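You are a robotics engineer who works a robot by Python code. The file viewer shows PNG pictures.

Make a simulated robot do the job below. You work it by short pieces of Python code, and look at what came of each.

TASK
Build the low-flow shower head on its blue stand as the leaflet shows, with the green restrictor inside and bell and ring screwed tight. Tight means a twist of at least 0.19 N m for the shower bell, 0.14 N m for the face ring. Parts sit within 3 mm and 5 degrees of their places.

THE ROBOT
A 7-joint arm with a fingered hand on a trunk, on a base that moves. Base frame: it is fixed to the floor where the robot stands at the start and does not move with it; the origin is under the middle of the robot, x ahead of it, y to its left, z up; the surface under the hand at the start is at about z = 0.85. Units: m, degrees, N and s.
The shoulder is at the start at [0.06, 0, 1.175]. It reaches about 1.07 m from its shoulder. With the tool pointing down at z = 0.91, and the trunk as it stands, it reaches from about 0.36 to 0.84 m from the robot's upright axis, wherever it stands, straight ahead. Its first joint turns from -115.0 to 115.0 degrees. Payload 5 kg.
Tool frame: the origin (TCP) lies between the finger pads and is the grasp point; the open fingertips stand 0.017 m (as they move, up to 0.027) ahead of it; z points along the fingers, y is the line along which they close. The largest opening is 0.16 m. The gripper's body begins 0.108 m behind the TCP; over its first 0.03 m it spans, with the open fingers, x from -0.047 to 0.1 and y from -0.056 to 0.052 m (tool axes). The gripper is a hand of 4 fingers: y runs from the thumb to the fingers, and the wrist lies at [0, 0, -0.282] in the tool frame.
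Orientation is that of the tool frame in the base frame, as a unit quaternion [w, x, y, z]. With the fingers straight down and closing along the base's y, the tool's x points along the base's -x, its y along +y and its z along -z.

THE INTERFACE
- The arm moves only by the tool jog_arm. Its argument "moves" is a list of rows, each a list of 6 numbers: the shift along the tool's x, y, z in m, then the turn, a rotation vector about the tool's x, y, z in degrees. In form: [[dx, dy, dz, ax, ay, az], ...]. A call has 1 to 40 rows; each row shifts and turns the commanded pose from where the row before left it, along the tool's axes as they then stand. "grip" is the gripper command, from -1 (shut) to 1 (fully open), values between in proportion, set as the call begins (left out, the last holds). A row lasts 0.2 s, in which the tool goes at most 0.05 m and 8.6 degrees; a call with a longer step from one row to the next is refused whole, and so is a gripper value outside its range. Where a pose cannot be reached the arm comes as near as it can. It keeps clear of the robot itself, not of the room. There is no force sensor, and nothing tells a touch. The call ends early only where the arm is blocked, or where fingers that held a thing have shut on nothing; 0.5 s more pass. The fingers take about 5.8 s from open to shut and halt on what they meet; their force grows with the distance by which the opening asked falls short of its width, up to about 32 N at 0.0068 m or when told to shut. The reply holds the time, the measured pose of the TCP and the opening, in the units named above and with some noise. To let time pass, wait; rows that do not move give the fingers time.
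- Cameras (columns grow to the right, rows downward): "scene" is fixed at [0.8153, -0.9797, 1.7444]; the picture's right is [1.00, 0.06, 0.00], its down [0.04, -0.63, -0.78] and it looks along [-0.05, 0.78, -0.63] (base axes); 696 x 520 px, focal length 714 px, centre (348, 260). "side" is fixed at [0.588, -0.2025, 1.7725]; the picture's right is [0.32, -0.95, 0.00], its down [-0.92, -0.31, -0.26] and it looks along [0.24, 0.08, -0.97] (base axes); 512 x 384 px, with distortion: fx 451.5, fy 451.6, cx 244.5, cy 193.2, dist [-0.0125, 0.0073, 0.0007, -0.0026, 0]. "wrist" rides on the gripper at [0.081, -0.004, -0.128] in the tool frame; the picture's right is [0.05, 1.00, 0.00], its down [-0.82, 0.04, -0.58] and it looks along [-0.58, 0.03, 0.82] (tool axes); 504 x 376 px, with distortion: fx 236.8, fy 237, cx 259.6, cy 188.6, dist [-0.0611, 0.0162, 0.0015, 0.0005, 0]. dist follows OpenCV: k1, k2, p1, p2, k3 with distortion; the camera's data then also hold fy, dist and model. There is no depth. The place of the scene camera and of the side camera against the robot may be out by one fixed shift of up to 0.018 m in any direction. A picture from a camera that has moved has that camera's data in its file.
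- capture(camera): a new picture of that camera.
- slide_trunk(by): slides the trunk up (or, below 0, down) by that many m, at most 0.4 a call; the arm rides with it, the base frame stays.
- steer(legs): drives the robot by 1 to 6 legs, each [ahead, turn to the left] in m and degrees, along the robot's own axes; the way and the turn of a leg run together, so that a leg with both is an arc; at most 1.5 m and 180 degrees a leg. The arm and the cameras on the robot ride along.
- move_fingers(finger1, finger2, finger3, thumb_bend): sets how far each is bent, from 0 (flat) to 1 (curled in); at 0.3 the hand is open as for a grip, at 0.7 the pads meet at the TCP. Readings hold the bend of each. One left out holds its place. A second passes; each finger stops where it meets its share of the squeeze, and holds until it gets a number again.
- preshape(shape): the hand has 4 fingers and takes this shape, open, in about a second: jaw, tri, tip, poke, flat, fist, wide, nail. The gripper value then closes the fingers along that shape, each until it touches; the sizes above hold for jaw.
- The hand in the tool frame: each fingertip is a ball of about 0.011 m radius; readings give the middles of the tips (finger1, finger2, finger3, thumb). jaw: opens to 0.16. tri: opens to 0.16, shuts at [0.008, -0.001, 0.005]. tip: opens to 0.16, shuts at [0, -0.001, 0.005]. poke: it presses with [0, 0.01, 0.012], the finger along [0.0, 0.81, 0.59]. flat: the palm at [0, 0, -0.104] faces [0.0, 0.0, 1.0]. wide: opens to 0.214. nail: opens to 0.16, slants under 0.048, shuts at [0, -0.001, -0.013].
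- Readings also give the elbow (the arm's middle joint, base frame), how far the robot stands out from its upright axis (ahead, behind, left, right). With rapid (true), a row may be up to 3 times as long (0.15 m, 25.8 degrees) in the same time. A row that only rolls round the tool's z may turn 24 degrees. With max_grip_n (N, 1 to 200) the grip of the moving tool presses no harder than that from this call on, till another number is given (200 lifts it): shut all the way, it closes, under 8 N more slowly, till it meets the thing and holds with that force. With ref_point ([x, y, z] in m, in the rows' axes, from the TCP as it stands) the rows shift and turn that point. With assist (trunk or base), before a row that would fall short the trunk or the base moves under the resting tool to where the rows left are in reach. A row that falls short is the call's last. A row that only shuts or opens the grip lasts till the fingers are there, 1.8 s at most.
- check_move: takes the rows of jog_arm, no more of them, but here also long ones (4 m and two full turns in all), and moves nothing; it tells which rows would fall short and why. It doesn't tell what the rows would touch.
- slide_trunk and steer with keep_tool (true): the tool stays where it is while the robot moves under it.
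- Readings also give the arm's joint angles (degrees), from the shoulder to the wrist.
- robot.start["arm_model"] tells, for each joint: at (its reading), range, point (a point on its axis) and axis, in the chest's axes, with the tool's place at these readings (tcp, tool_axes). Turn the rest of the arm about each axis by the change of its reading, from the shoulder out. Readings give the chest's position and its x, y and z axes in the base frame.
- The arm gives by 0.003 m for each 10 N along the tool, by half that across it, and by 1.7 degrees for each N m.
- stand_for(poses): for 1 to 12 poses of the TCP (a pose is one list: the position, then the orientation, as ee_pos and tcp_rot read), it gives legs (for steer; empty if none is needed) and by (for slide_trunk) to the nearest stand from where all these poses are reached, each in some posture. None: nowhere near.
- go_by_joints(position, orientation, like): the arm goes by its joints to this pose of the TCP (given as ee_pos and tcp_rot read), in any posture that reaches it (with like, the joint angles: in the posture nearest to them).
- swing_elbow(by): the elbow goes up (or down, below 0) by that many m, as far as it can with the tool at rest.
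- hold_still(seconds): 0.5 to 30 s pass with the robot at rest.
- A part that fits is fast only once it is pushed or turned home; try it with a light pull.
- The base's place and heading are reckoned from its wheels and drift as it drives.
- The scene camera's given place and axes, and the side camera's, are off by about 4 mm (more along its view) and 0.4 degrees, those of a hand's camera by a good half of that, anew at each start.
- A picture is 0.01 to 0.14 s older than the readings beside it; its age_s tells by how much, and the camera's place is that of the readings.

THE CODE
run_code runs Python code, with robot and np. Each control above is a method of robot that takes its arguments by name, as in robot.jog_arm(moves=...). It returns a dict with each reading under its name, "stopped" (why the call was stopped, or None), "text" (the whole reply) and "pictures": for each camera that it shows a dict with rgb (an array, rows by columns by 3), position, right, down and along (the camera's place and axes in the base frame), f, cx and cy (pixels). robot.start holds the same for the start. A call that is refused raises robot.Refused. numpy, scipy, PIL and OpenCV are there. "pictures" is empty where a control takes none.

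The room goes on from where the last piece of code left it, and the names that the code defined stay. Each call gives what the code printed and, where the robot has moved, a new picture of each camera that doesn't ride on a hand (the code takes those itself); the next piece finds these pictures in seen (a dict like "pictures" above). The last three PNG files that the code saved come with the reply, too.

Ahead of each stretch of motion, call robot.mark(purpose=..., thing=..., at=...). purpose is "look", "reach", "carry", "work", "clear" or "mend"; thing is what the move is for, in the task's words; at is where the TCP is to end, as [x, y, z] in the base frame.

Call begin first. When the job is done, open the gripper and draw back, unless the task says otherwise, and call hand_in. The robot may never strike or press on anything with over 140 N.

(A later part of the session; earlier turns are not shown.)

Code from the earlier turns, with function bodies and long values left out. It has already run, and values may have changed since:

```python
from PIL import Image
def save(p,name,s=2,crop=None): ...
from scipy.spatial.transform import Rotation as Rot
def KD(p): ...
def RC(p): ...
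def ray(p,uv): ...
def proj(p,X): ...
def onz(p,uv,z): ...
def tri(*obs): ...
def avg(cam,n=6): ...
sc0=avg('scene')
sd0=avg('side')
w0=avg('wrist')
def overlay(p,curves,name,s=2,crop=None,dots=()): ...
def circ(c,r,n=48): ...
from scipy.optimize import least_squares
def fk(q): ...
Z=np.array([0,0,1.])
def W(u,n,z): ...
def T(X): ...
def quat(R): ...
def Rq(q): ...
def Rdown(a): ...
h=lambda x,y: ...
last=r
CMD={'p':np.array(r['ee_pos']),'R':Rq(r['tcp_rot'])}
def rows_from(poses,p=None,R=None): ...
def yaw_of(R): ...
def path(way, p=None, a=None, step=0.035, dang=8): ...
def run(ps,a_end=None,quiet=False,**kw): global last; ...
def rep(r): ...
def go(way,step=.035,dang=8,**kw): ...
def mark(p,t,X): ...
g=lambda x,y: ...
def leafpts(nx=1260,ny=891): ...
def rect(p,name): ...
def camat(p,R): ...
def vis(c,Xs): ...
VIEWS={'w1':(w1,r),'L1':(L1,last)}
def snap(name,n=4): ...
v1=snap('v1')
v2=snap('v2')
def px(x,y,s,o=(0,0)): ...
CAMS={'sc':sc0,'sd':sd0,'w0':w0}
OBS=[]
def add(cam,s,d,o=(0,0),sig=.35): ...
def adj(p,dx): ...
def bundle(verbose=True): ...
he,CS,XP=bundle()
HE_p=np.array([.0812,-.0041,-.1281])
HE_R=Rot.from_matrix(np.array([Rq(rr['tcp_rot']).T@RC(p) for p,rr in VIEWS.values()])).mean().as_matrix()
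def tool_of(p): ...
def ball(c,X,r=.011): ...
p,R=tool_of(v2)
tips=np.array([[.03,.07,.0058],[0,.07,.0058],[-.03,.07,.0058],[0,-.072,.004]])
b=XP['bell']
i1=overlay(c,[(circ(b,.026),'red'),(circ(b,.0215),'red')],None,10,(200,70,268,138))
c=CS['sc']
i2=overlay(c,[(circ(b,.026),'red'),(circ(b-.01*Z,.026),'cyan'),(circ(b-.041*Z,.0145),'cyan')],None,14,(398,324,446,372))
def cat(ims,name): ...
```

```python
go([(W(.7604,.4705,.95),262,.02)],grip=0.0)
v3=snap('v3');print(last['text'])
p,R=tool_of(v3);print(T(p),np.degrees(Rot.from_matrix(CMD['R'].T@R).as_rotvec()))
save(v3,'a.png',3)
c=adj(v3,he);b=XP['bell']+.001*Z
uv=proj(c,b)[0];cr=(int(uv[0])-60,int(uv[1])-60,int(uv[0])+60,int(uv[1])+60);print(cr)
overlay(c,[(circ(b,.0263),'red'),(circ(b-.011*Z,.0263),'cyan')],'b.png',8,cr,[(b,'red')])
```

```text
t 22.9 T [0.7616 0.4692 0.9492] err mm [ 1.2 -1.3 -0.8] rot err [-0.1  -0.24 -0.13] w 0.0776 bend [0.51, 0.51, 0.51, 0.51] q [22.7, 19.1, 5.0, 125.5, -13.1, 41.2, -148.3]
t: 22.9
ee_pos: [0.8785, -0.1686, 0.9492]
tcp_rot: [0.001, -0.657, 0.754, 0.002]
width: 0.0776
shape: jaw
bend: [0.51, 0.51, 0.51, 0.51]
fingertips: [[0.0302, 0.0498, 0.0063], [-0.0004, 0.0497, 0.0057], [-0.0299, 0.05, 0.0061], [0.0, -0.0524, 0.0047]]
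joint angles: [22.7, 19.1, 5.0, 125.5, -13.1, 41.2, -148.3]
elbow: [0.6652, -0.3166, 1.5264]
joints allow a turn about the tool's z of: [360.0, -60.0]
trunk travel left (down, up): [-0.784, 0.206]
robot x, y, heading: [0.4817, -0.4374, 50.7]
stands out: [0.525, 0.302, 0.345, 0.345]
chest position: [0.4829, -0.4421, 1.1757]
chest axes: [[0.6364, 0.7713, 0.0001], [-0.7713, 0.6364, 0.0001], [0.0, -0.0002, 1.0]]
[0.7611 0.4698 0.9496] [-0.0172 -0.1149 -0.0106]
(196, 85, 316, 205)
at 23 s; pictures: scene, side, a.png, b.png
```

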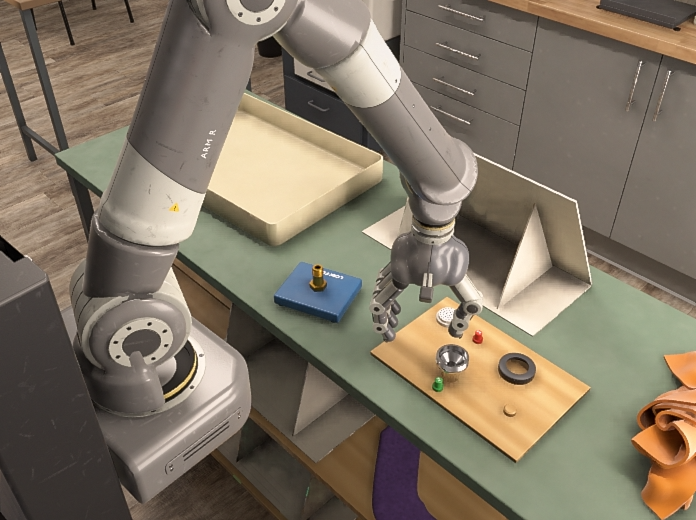

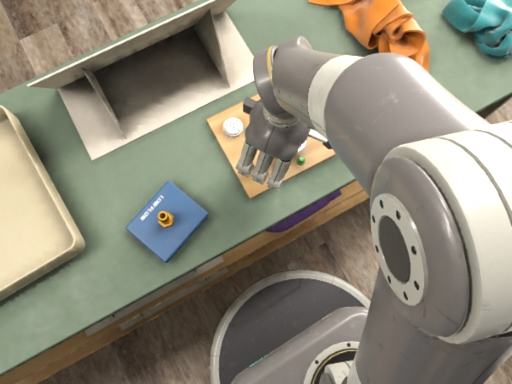

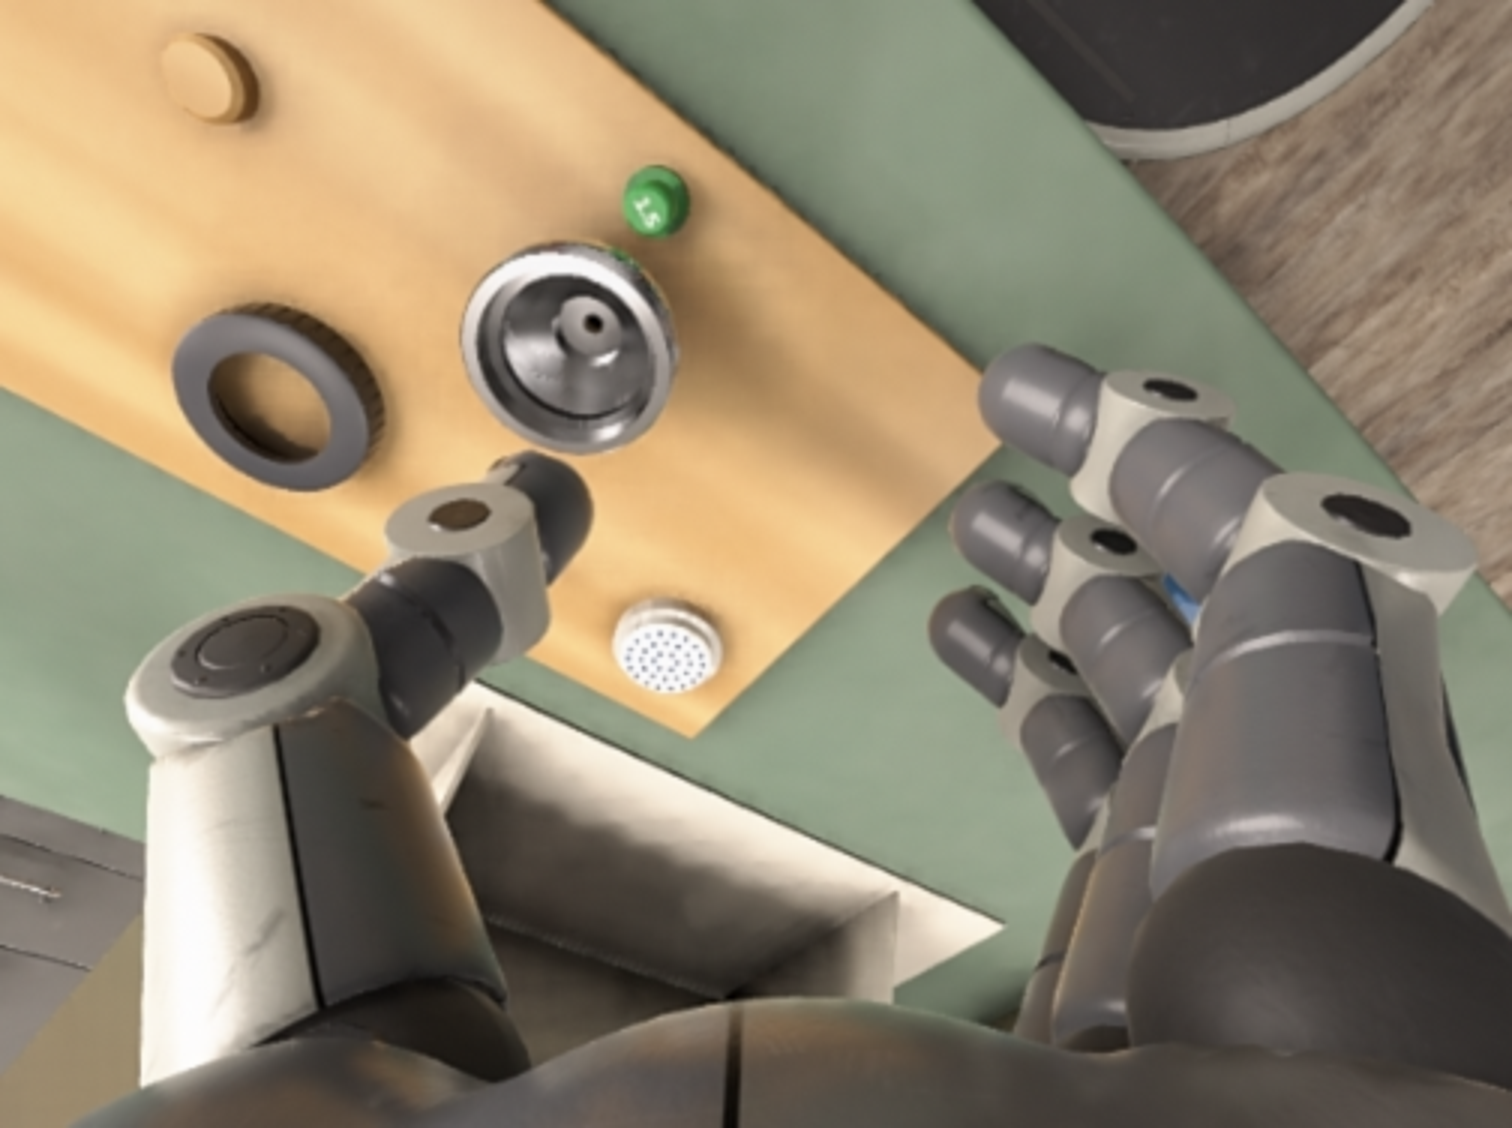

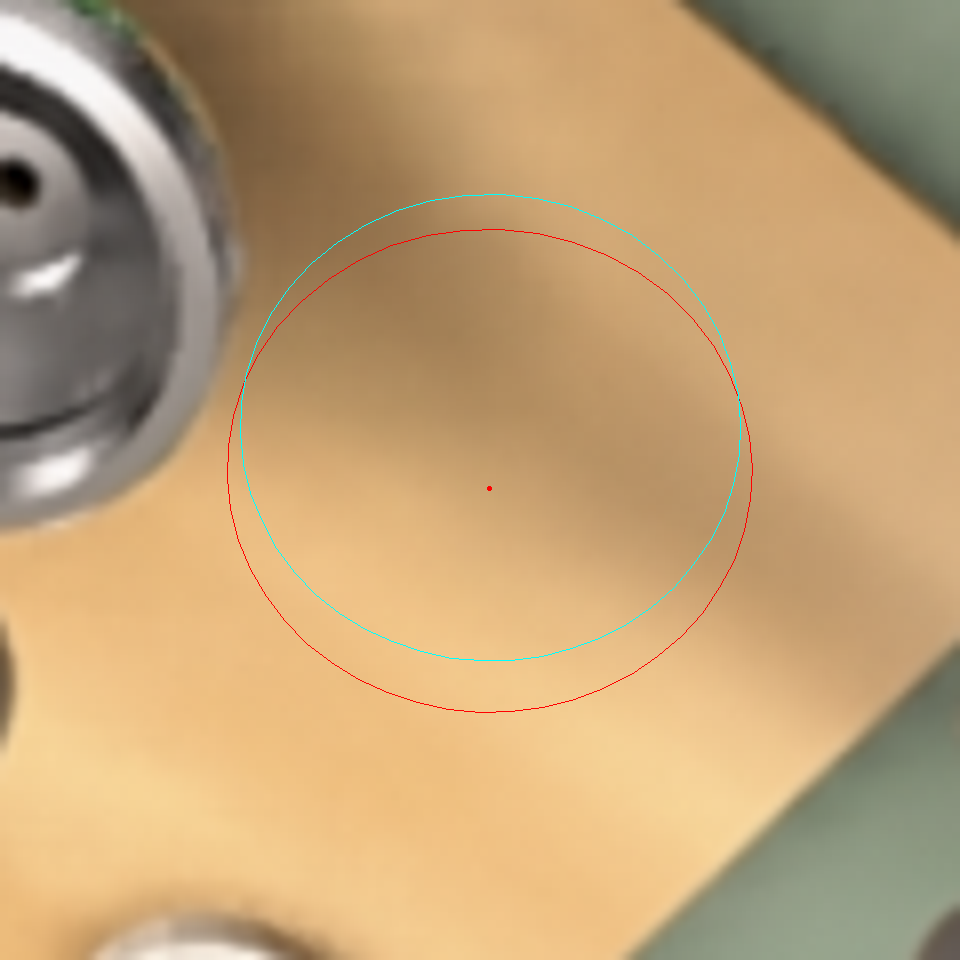

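```python
s1=avg('scene');CAMS['v3']=v3
add('v3',3,dict(bT=(694,738),plate=(666,660),green=(648,212),ring=(268,408),l1=(1005,927)))
he,CS,XP=bundle()
c=dict(CS['sc']);c['rgb']=s1['rgb']
b=onz(CS['v3'],px(567,355,3),XP['bell'][2]+.001);print(T(b))
def crop_at(c,X,r): 
    uv=proj(c,X)[0];return (int(uv[0])-r,int(uv[1])-r,int(uv[0])+r,int(uv[1])+r)
def bellc(b): return [(circ(b,.0263),'red'),(circ(b,.0215),'red'),(circ(b-.011*Z,.0263),'cyan')]
i1=overlay(CS['v3'],bellc(b),None,8,crop_at(CS['v3'],b,50))
i2=overlay(c,bellc(b)+[(circ(b-.046*Z,.0145),'cyan')],None,12,crop_at(c,b-.02*Z,33))
cat([i1,i2],'a.png')
d=np.abs(s1['rgb']-sc0['rgb']).sum(2);save(np.clip(d*2,0,255),'b.png',3,(250,220,620,480))
```

```text
cost 55.971910882551796 69 he mm (tool) [-1.4467  1.9701  0.0133] [ 0.0991  0.0962 -0.1238] sd [0.7906 1.9513 2.7715] [0.1095 0.126  0.1385]
bB [0.9858 0.4276 0.8588] [0.9 1.1 3.4]
bL [0.6873 0.4291 0.8588] [0.6 0.6 3.4]
bR [0.9862 0.6268 0.8588] [1.  1.  3.4]
bT [0.6874 0.6271 0.8589] [0.6 0.6 3.4]
bell [0.7594 0.4713 0.9044] [0.6 0.6 3.5]
green [0.8174 0.4485 0.8784] [0.6 0.6 3.5]
l1 [0.4331 0.6623 0.8529] [1.  1.2 3.5]
l2 [0.8526 0.6636 0.853 ] [0.8 0.7 3.5]
lb1 [0.4328 0.844  0.8608] [2.2 4.7 6. ]
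lb2 [0.8512 0.8476 0.8568] [2.  1.6 3.9]
lt1 [0.433  0.7024 1.1156] [1.4 1.  3.4]
nip [0.5169 0.4648 0.9201] [0.8 0.9 3.4]
plate [0.7286 0.5808 0.8732] [0.5 0.5 3.4]
red [0.796  0.5768 0.8801] [0.8 0.7 3.6]
ring [0.8836 0.5677 0.8731] [0.7 0.7 3.4]
  res v1 ring [-0.1818  0.8788]
  res v2 plate [ 0.9179 -0.0641]
  res v2 red [-0.0482  0.9519]
  res w1 plate [-0.181   0.6297]
  res w0 l2 [-0.1408 -1.56  ]
  res w0 plate [-0.2718  0.7678]
  res w0 ring [0.0822 0.773 ]
  res sc bL [ 0.2529 -0.8347]
  res sd nip [-0.3961 -0.6647]
  res sd lb2 [-0.2948 -0.8344]
  res sd lb1 [-0.2023  0.8205]
  res v3 bT [-0.6235 -0.0034]
  res v3 ring [ 0.6489 -0.2276]
[0.8148 0.4824 0.9054]
at 23 s; pictures: a.png, b.png
```

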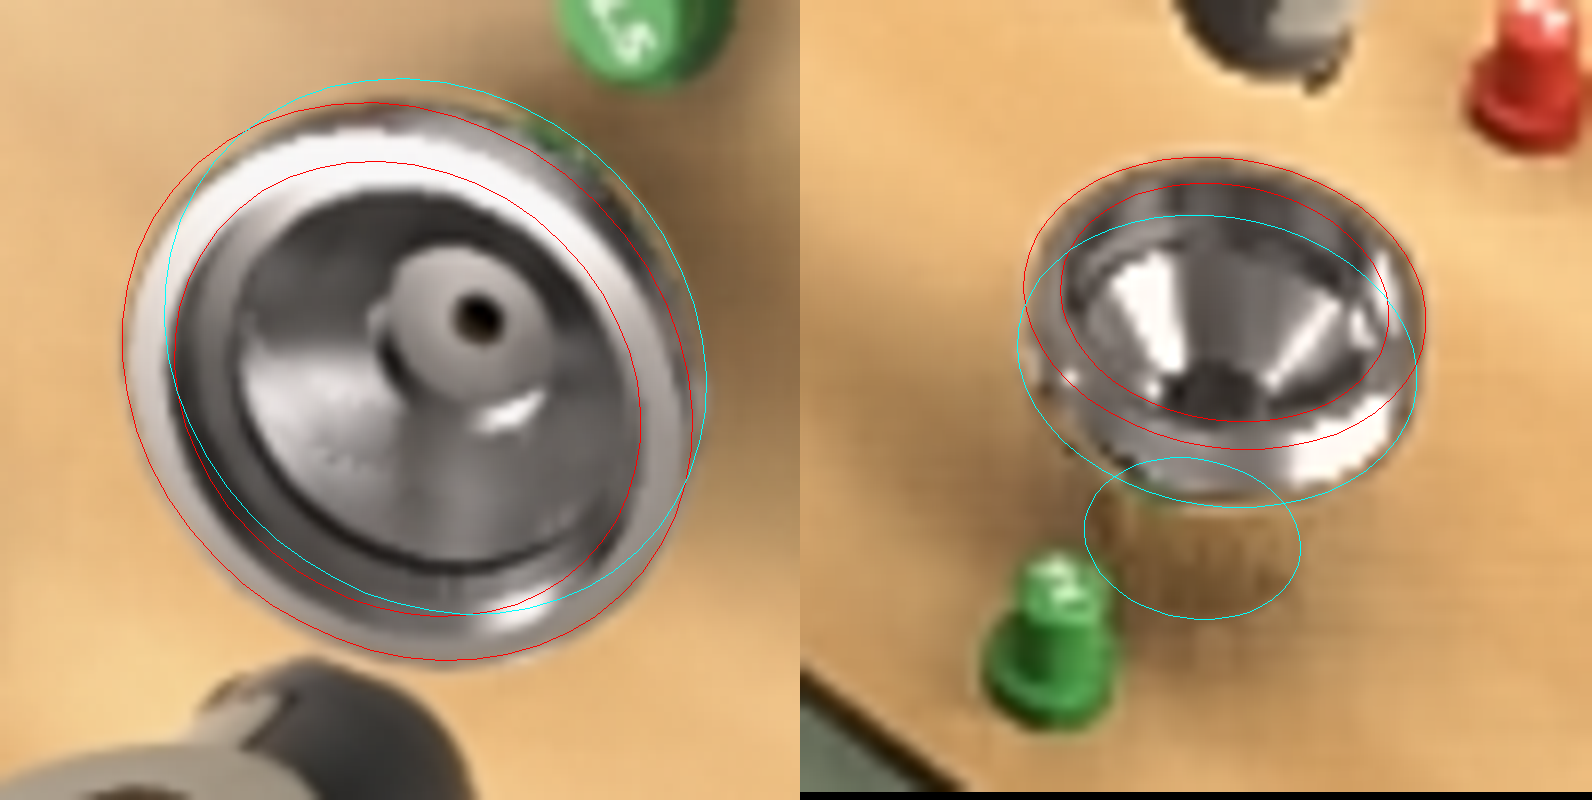

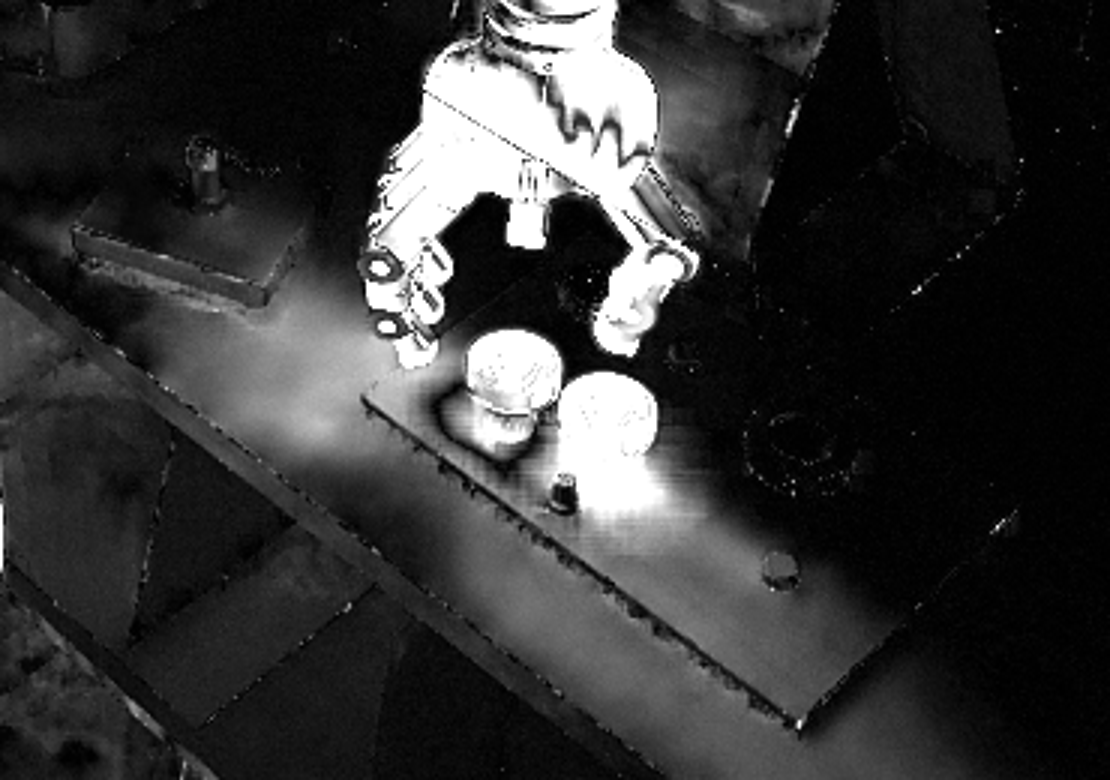

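```python
mark('reach','shower bell',W(.815,.483,.904))
go([(W(.8146,.4828,.942),262,.02)])
v4=snap('v4');CAMS['v4']=v4;s2=avg('scene');print(last['fingertips'])
p,R=tool_of(v4);print(T(p),np.degrees(Rot.from_matrix(CMD['R'].T@R).as_rotvec()))
save(v4,'a.png',3)
c=adj(v4,he);cs=dict(CS['sc']);cs['rgb']=s2['rgb']
tips=np.array([[.03,.05,.006],[0,.05,.006],[-.03,.05,.006],[0,-.052,.004]])
tb=lambda c:[(ball(c,p+R@t),'lime') for t in tips]
overlay(c,bellc(b)+tb(c),'b.png',6,(150,95,390,245))
overlay(cs,bellc(b)+tb(cs),'c.png',10,(395,305,520,400))
```

```text
t 24.0 T [0.8157 0.4816 0.9406] err mm [ 1.1 -1.2 -1.4] rot err [-0.17 -0.15  0.03] w 0.0789 bend [0.5, 0.5, 0.5, 0.5] q [28.1, 23.1, 4.2, 120.5, -13.2, 42.5, -154.9]
[[0.0302, 0.0498, 0.0063], [-0.0004, 0.0497, 0.0057], [-0.0299, 0.05, 0.0061], [0.0, -0.0524, 0.0047]]
[0.8161 0.4814 0.9399] [-0.177  -0.2316  0.0773]
at 24 s; pictures: scene, side, a.png, b.png, c.png
```

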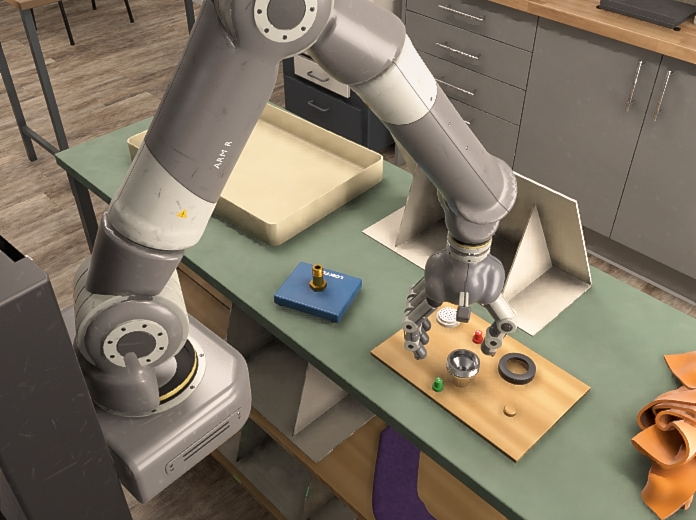

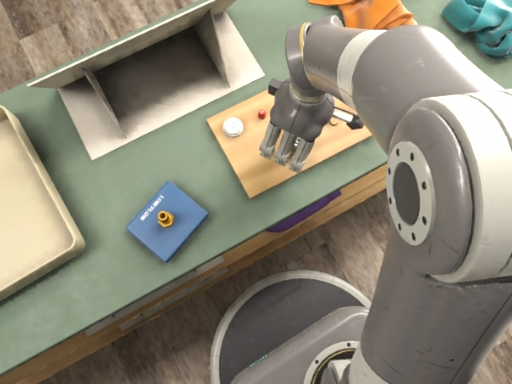

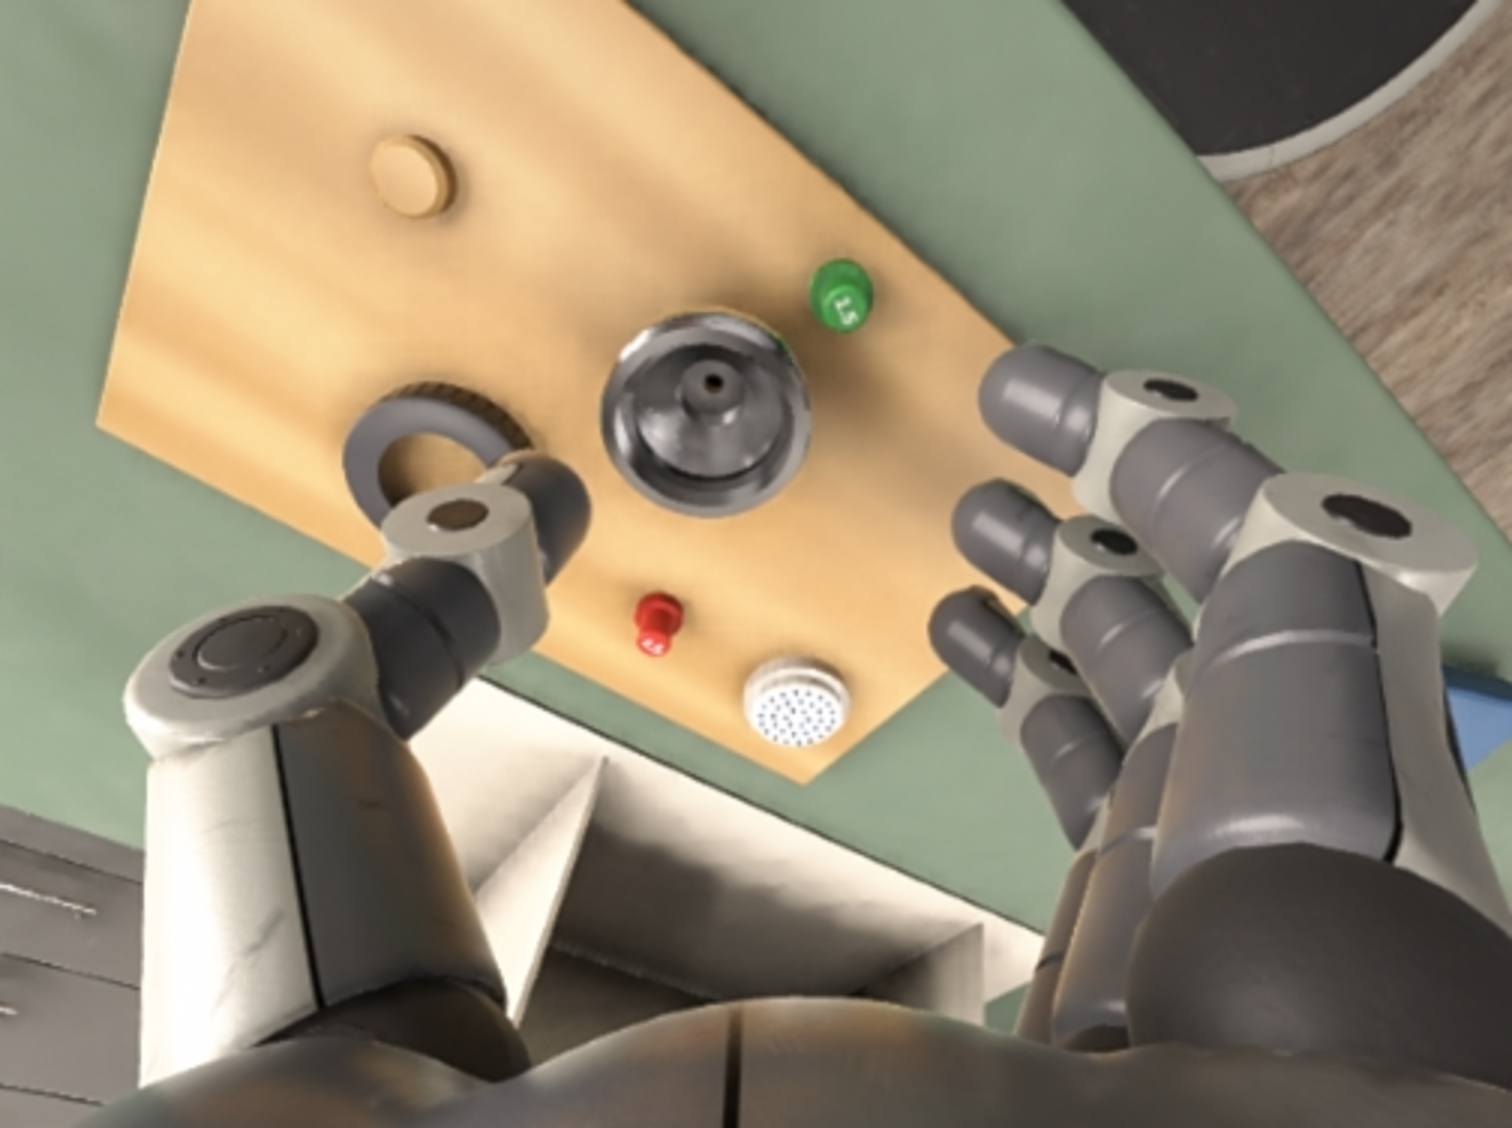

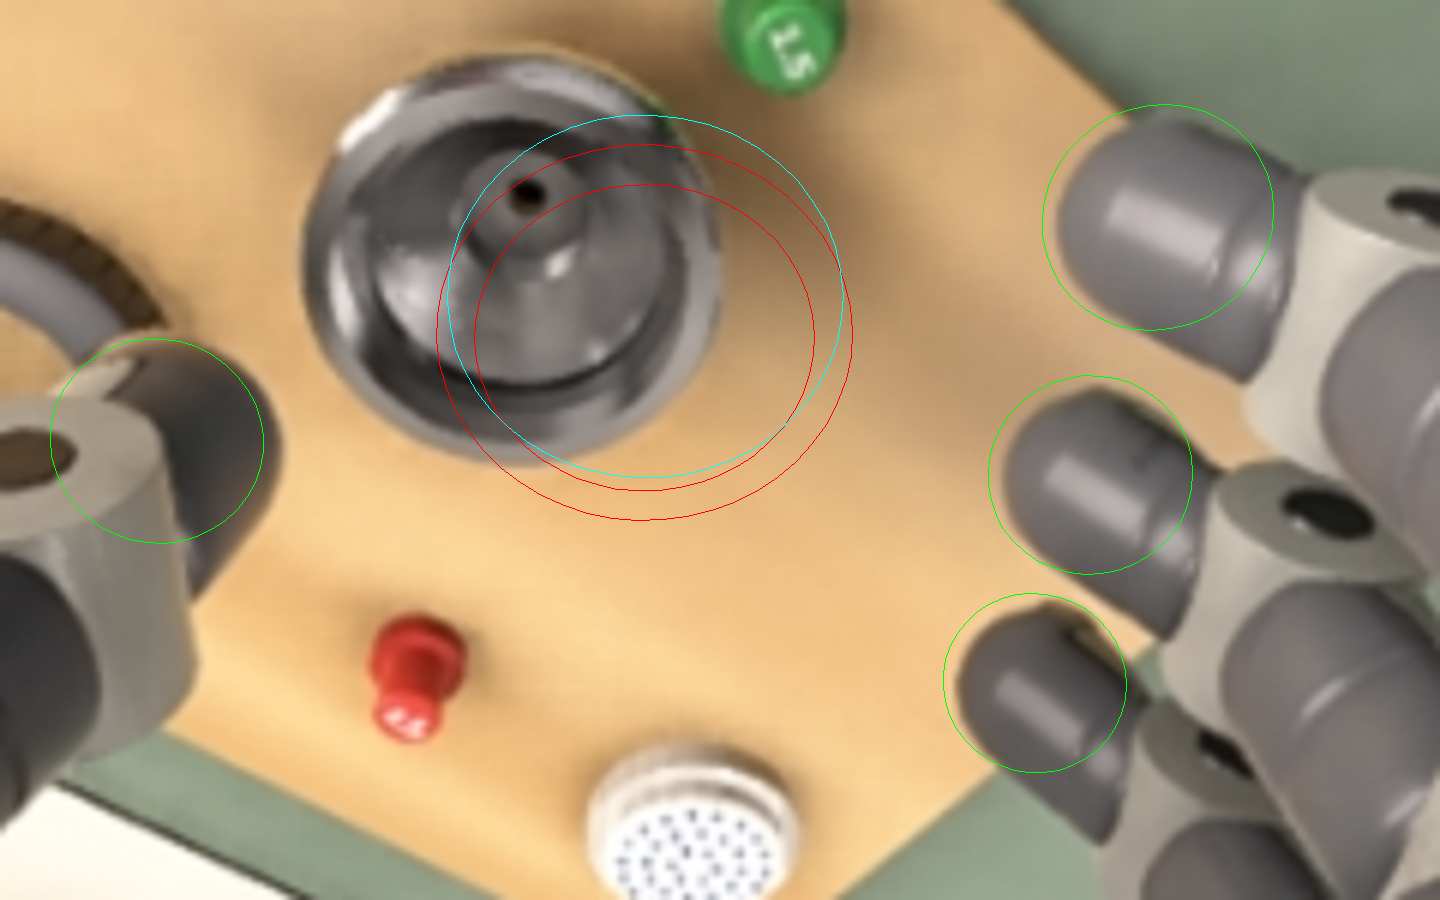

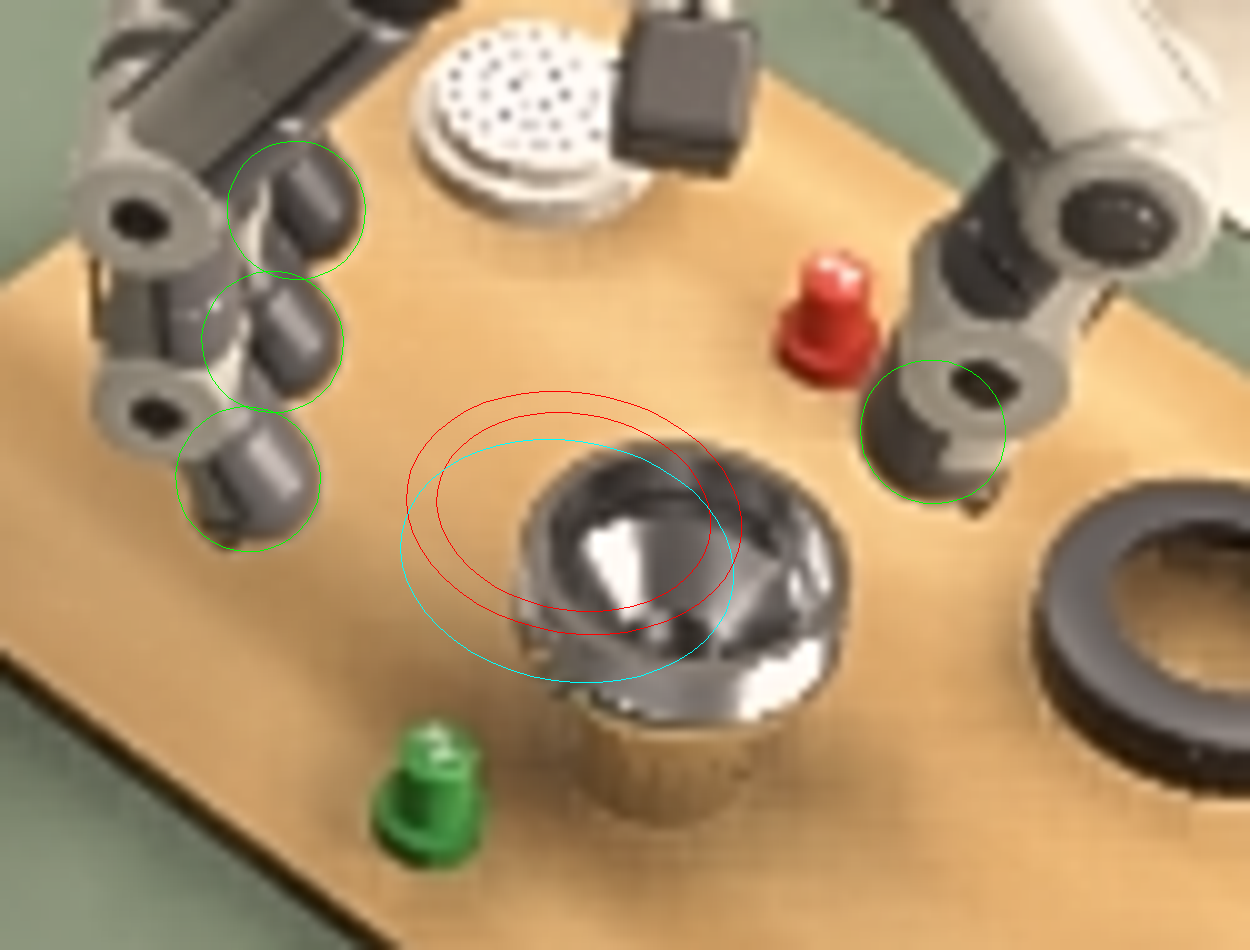

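```python
last=robot.hold_still(seconds=1.0);rep(last)
v5=snap('v5');CAMS['v5']=v5;s3=avg('scene')
p,R=tool_of(v5);print(T(p),np.degrees(Rot.from_matrix(CMD['R'].T@R).as_rotvec()))
c=adj(v5,he)
i1=overlay(c,bellc(b),None,6,(170,70,310,200))
d=np.abs(s3['rgb']-s2['rgb']).sum(2);i2=Image.fromarray(np.clip(d*3,0,255).astype(np.uint8)).crop((400,290,530,420)).resize((780,780))
cat([i1,i2],'a.png')
```

```text
t 25.0 T [0.8162 0.4818 0.9405] err mm [ 1.6 -1.  -1.5] rot err [-0.1  -0.24  0.03] w 0.0789 bend [0.5, 0.5, 0.5, 0.5] q [28.0, 23.1, 4.2, 120.5, -13.3, 42.3, -154.7]
[0.8164 0.4826 0.9413] [-0.0412 -0.1694  0.1352]
at 25 s; pictures: scene, side, a.png
```

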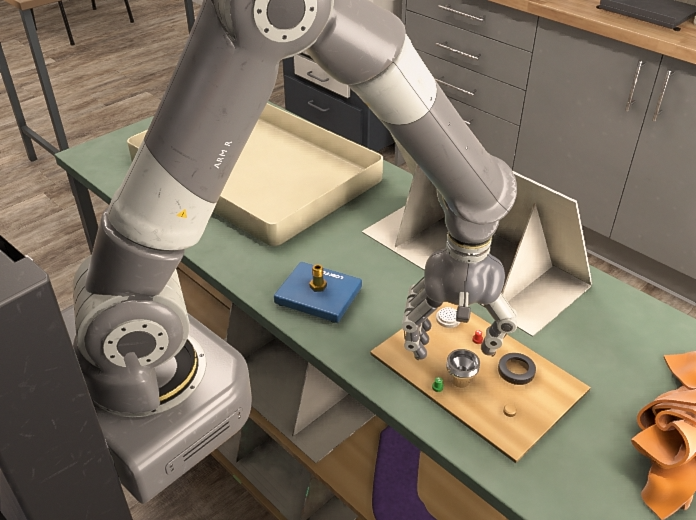

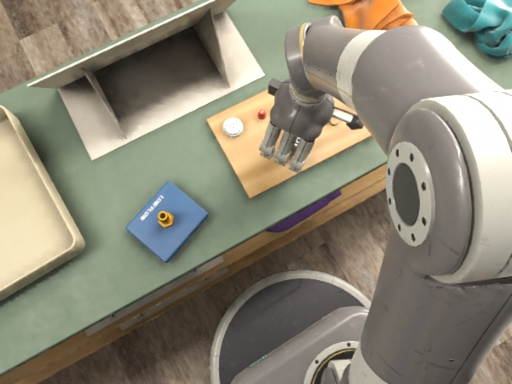

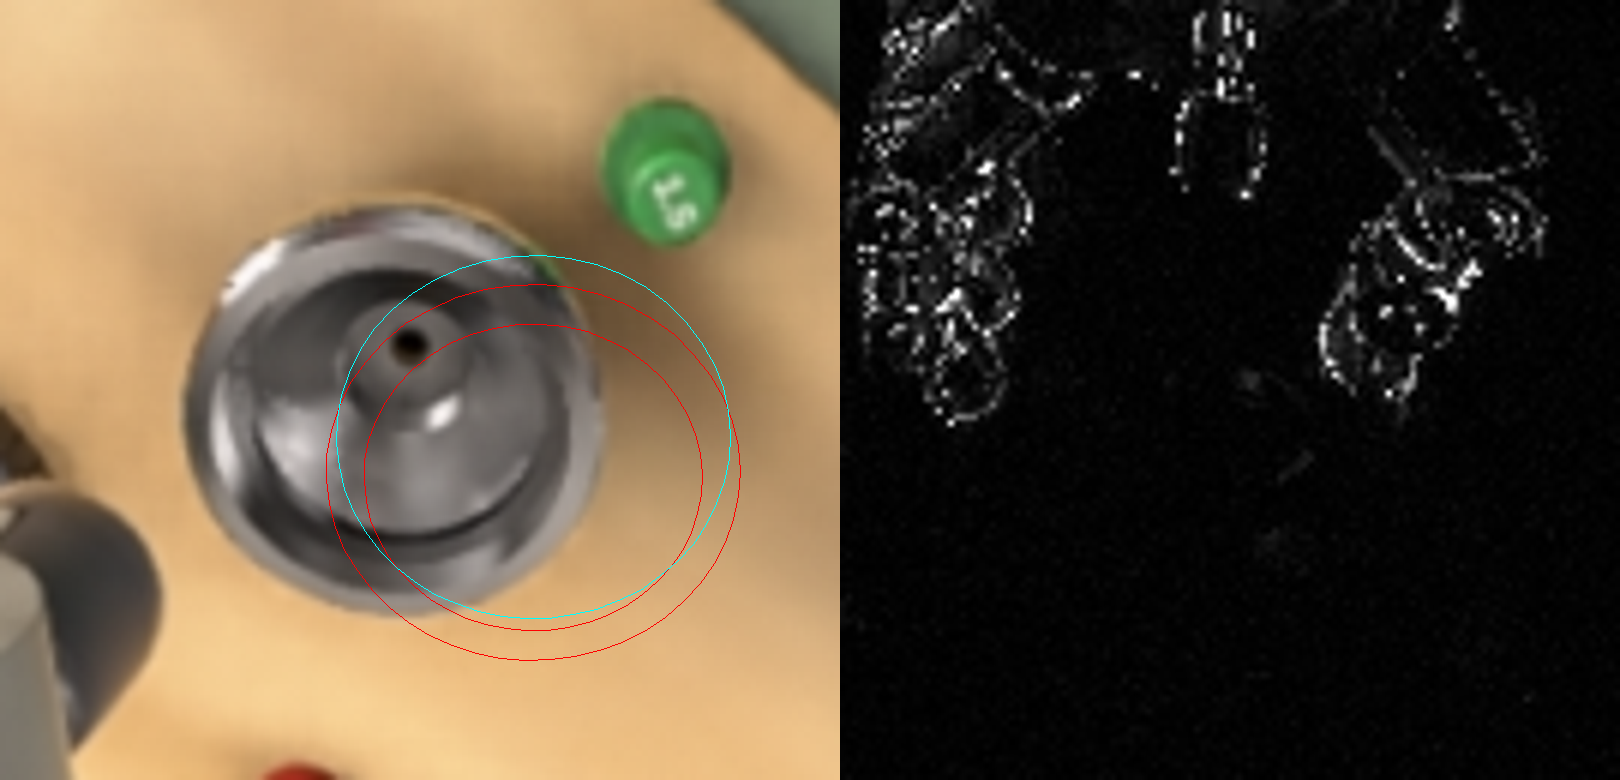

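```python
def pose_of(name):
    pv,rr=VIEWS[name];p1,R1=tool_of(pv);p2,R2=np.array(rr['ee_pos']),Rq(rr['tcp_rot'])
    return (p1+p2)/2,Rot.from_matrix(np.array([R1,R2])).mean().as_matrix()
def wcam(name):
    p,R=pose_of(name);c=camat(p,R);c['rgb']=VIEWS[name][0]['rgb'];return c
# fingertip observations
p,R=tool_of(v4)
uvw=proj(adj(v4,he),[p+R@t for t in tips])+np.array([2.7,1.2])
uvs=proj(CS['sc'],[p+R@t for t in tips])+np.array([-.1,-.6])
for k in VIEWS: CAMS[k]=wcam(k)
add('v4',3,dict(bT=(805,785),bR=(96,426),plate=(796,714),green=(845,310),red=(653,644)))
def bundle(verbose=True):
    names=sorted({o[1] for o in OBS});cams=sorted({o[0] for o in OBS})
    X0=np.array([tri(*[(CAMS[c],uv) for c,k,uv,_ in OBS if k==n])[0] for n in names])
    sig={c:np.array([.0004]*3+[np.radians(.06)]*3) for c in cams}
    sig['sc']=sig['sd']=np.array([.02]*3+[.012]*3);sig['w0']=np.array([.01]*3+[.01]*3)
    p4,R4=pose_of('v4');tw=np.array([p4+R4@t for t in tips])
    grp={c:[o for o in OBS if o[0]==c] for c in cams}
    def unpack(x):
        he=x[:6];cs={}
        for i,c in enumerate(cams):
            d=x[6+6*i:12+6*i];cs[c]=adj(CAMS[c],d+(he if c not in('sc','sd') else 0))
        return he,cs,dict(zip(names,x[6+6*len(cams):].reshape(-1,3)))
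    def res(x):
        he,cs,X=unpack(x)
        r=[((proj(cs[c],[X[o[1]] for o in g])-np.array([o[2] for o in g]))/np.array([o[3] for o in g])[:,None]).ravel() for c,g in grp.items()]
        r+=[he/np.array([.0025,.0025,.004,.004,.004,.004])]+[x[6+6*i:12+6*i]/sig[c] for i,c in enumerate(cams)]
        r+=[np.array([X['bL'][2]-X[k][2] for k in('bT','bR','bB')]+[X['l1'][2]-X['l2'][2]])/.0003]
        r+=[(proj(adj(CAMS['v4'],he),tw)-uvw).mean(0)/np.array([.5,.8]),(proj(cs['sc'],tw)-uvs).mean(0)/.5,[(X['l1'][2]-.8515)/.002]]
        return np.concatenate(r)
    s=least_squares(res,np.r_[np.zeros(6+6*len(cams)),X0.ravel()],x_scale=.001,loss='soft_l1',f_scale=2)
    he,cs,X=unpack(s.x);sdv=np.sqrt(np.diag(np.linalg.inv(s.jac.T@s.jac)))
    if verbose:
        print('cost',s.cost,len(OBS),'he mm (tool)',1000*HE_R@he[:3],np.degrees(he[3:]),'sd',1000*sdv[:3],np.degrees(sdv[3:6]))
        for i,n in enumerate(names): print(n,T(X[n]),np.round(1000*sdv[6+6*len(cams)+3*i:][:3],1))
    return he,cs,X
he,CS,XP=bundle()
c=CS['v4']
b=onz(c,px(513,275,6,(150,95)),XP['bell'][2]+.001);print(T(b))
cs=dict(CS['sc']);cs['rgb']=s3['rgb']
def bellc(b): return [(circ(b,.0258),'red'),(circ(b,.0212),'red'),(circ(b-.010*Z,.0258),'cyan'),(circ(b-.028*Z,.0026),'yellow')]
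i1=overlay(c,bellc(b),None,8,crop_at(c,b,50))
i2=overlay(cs,bellc(b)+[(circ(b-.046*Z,.0145),'cyan')],None,12,crop_at(cs,b-.02*Z,33))
cat([i1,i2],'a.png')
```

```text
cost 56.42896923517729 74 he mm (tool) [-2.3522  0.8687  2.3457] [0.1123 0.1201 0.034 ] sd [0.535  0.5728 1.1871] [0.0998 0.1107 0.1282]
bB [0.9855 0.4276 0.8568] [0.8 0.9 1. ]
bL [0.6876 0.4297 0.8568] [0.5 0.6 1. ]
bR [0.9862 0.6265 0.8567] [0.9 0.8 1. ]
bT [0.688  0.6274 0.8569] [0.5 0.6 1. ]
bell [0.7597 0.4717 0.9026] [0.5 0.6 1.2]
green [0.8176 0.4489 0.8766] [0.4 0.6 1.1]
l1 [0.4339 0.6634 0.8509] [1.  1.1 1.1]
l2 [0.853  0.6635 0.851 ] [0.8 0.6 1.1]
lb1 [0.4342 0.8447 0.8593] [2.2 4.6 5. ]
lb2 [0.8521 0.8474 0.8545] [1.9 1.6 2.1]
lt1 [0.4343 0.7036 1.1134] [1.3 1.  1.3]
nip [0.5176 0.4658 0.9184] [0.7 0.8 1.2]
plate [0.7293 0.5813 0.8707] [0.4 0.5 1.1]
red [0.7966 0.5774 0.8779] [0.6 0.7 1.3]
ring [0.8838 0.5677 0.8709] [0.6 0.6 1.1]
[0.8336 0.4859 0.9036]
at 25 s; pictures: a.png
```

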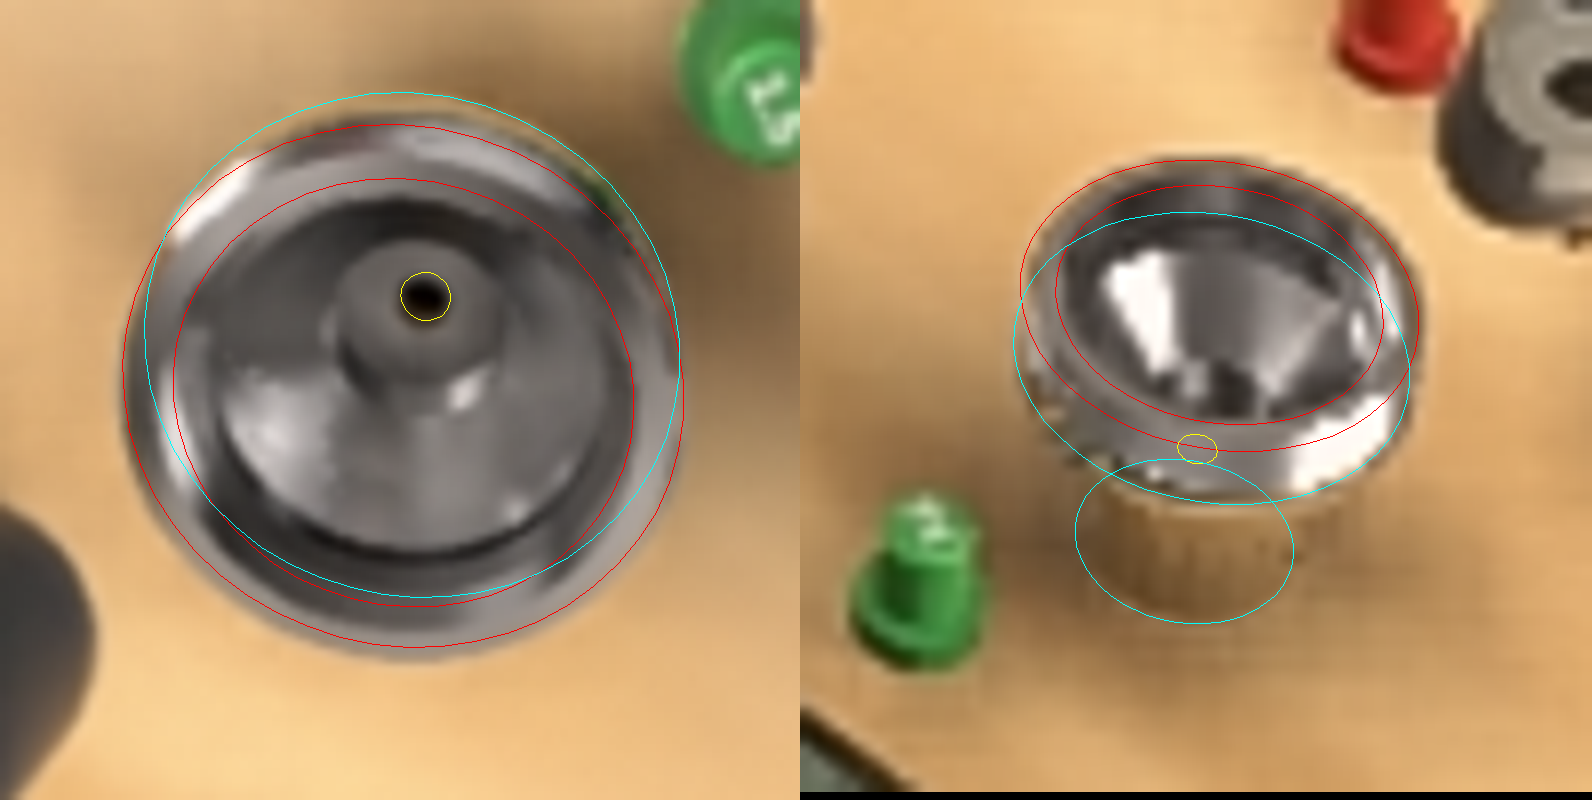

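```python
mark('reach','shower bell',W(.8325,.486,.9035))
go([(W(.8312,.487,.93),262,.012),(W(.8312,.487,.9048),262,.009)])
v6=snap('v6')
c=adj(wcam('v6'),he);b=W(.8333,.4866,.904)
def bellc(b,R=np.eye(3)):
    f=lambda dz,r:b+circ([0,0,dz],r)@R.T
    return [(f(0,.0262),'red'),(f(0,.0212),'red'),(f(-.0105,.0262),'cyan'),(f(-.0295,.0026),'yellow')]
overlay(c,bellc(b),'a.png',5,(130,90,400,260))
```

```text
t 26.3 T [0.8323 0.4861 0.9028] err mm [ 1.1 -0.9 -2. ] rot err [-0.1  -0.24  0.03] w 0.0789 bend [0.5, 0.5, 0.5, 0.5] q [29.4, 28.5, 3.9, 119.2, -12.7, 37.6, -154.4]
at 26 s; pictures: scene, side, a.png
```

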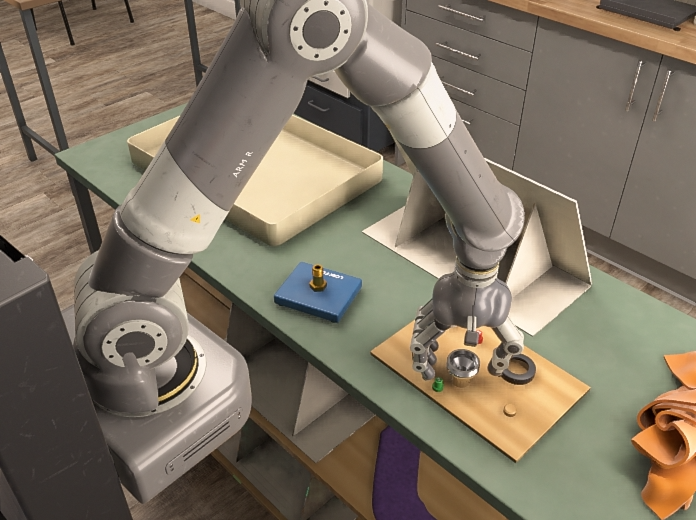

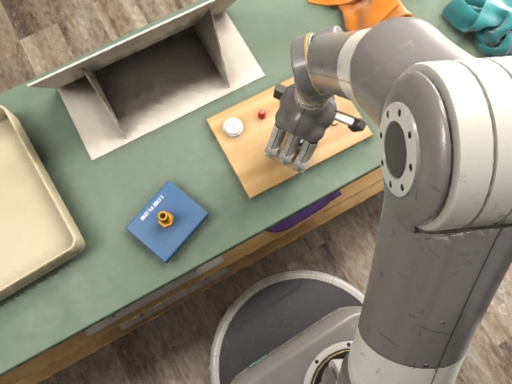

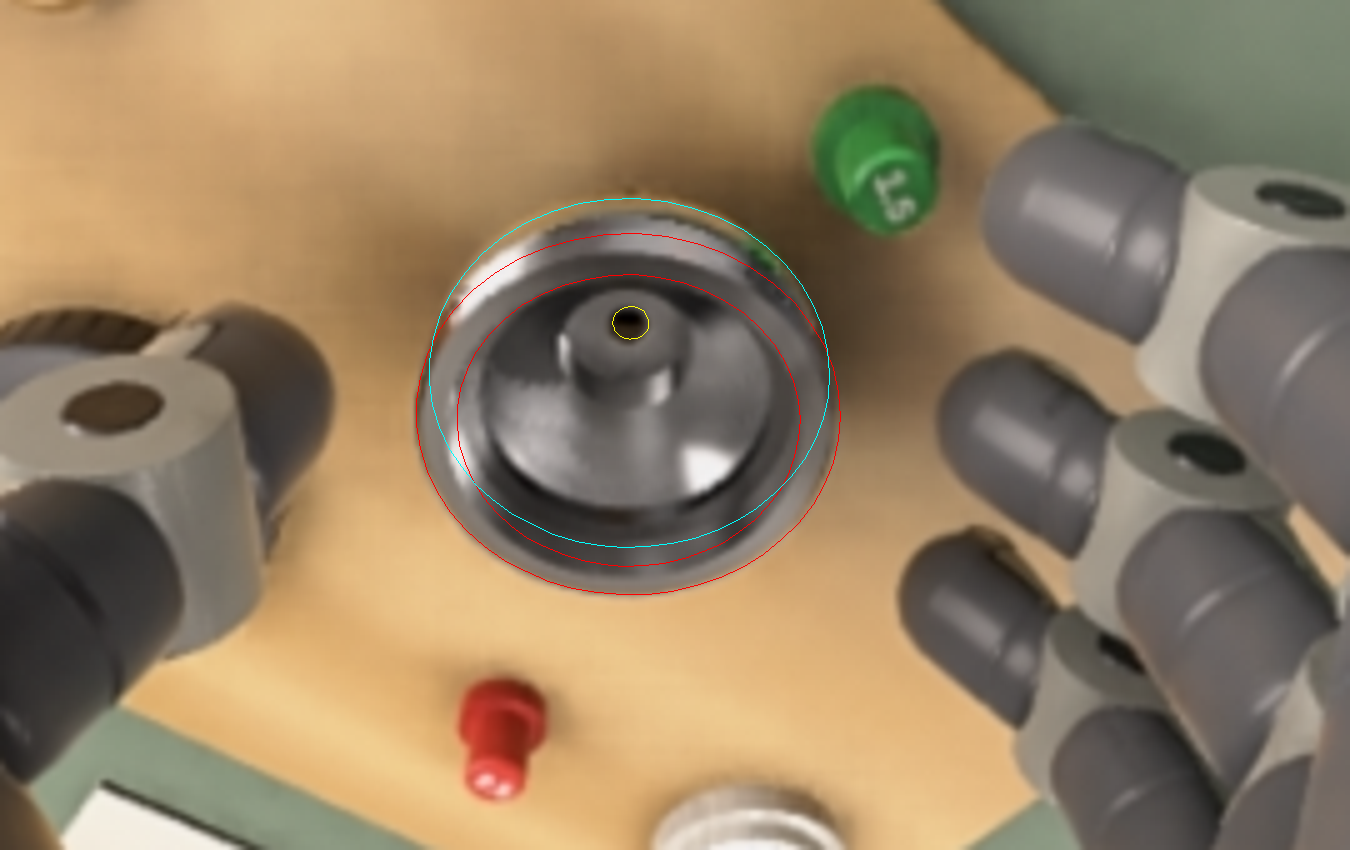

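```python
def grip(g,n=1,**kw):
    global last
    last=robot.jog_arm(moves=[[0]*6]*n,grip=g,**kw);rep(last);print(last['stopped'],last['fingertips']);return last
grip(-1,2,max_grip_n=12)
print(last['text'])
v7=snap('v7');c=adj(wcam('v7'),he)
overlay(c,bellc(b),'a.png',5,(130,90,400,260))
def scam(n=4):
    c=dict(CS['sc']);c['rgb']=avg('scene',n)['rgb'];return c
cs=scam();overlay(cs,bellc(b),'b.png',10,crop_at(cs,b,50))
```

```text
t 30.6 T [0.8323 0.4858 0.9029] err mm [ 1.1 -1.2 -1.9] rot err [-0.1  -0.24  0.03] w 0.0343 bend [0.69, 0.6, 0.7, 0.56] q [29.4, 28.5, 3.9, 119.3, -12.7, 37.5, -154.4]
None [[0.03, 0.0116, 0.0076], [-0.0003, 0.0305, 0.0067], [-0.0302, 0.011, 0.0065], [0.0, -0.0394, 0.0041]]
t: 30.6
ee_pos: [0.9418, -0.2041, 0.9029]
tcp_rot: [0.001, -0.656, 0.755, 0.002]
width: 0.0343
shape: jaw
bend: [0.69, 0.6, 0.7, 0.56]
fingertips: [[0.03, 0.0116, 0.0076], [-0.0003, 0.0305, 0.0067], [-0.0302, 0.011, 0.0065], [0.0, -0.0394, 0.0041]]
joint angles: [29.4, 28.5, 3.9, 119.3, -12.7, 37.5, -154.4]
elbow: [0.7237, -0.3153, 1.4969]
joints allow a turn about the tool's z of: [360.0, -50.0]
trunk travel left (down, up): [-0.784, 0.206]
robot x, y, heading: [0.4817, -0.4374, 50.7]
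stands out: [0.54, 0.302, 0.345, 0.345]
chest position: [0.4831, -0.4419, 1.1757]
chest axes: [[0.6364, 0.7713, -0.0001], [-0.7713, 0.6364, 0.0], [0.0001, 0.0, 1.0]]
at 31 s; pictures: scene, side, a.png, b.png
```

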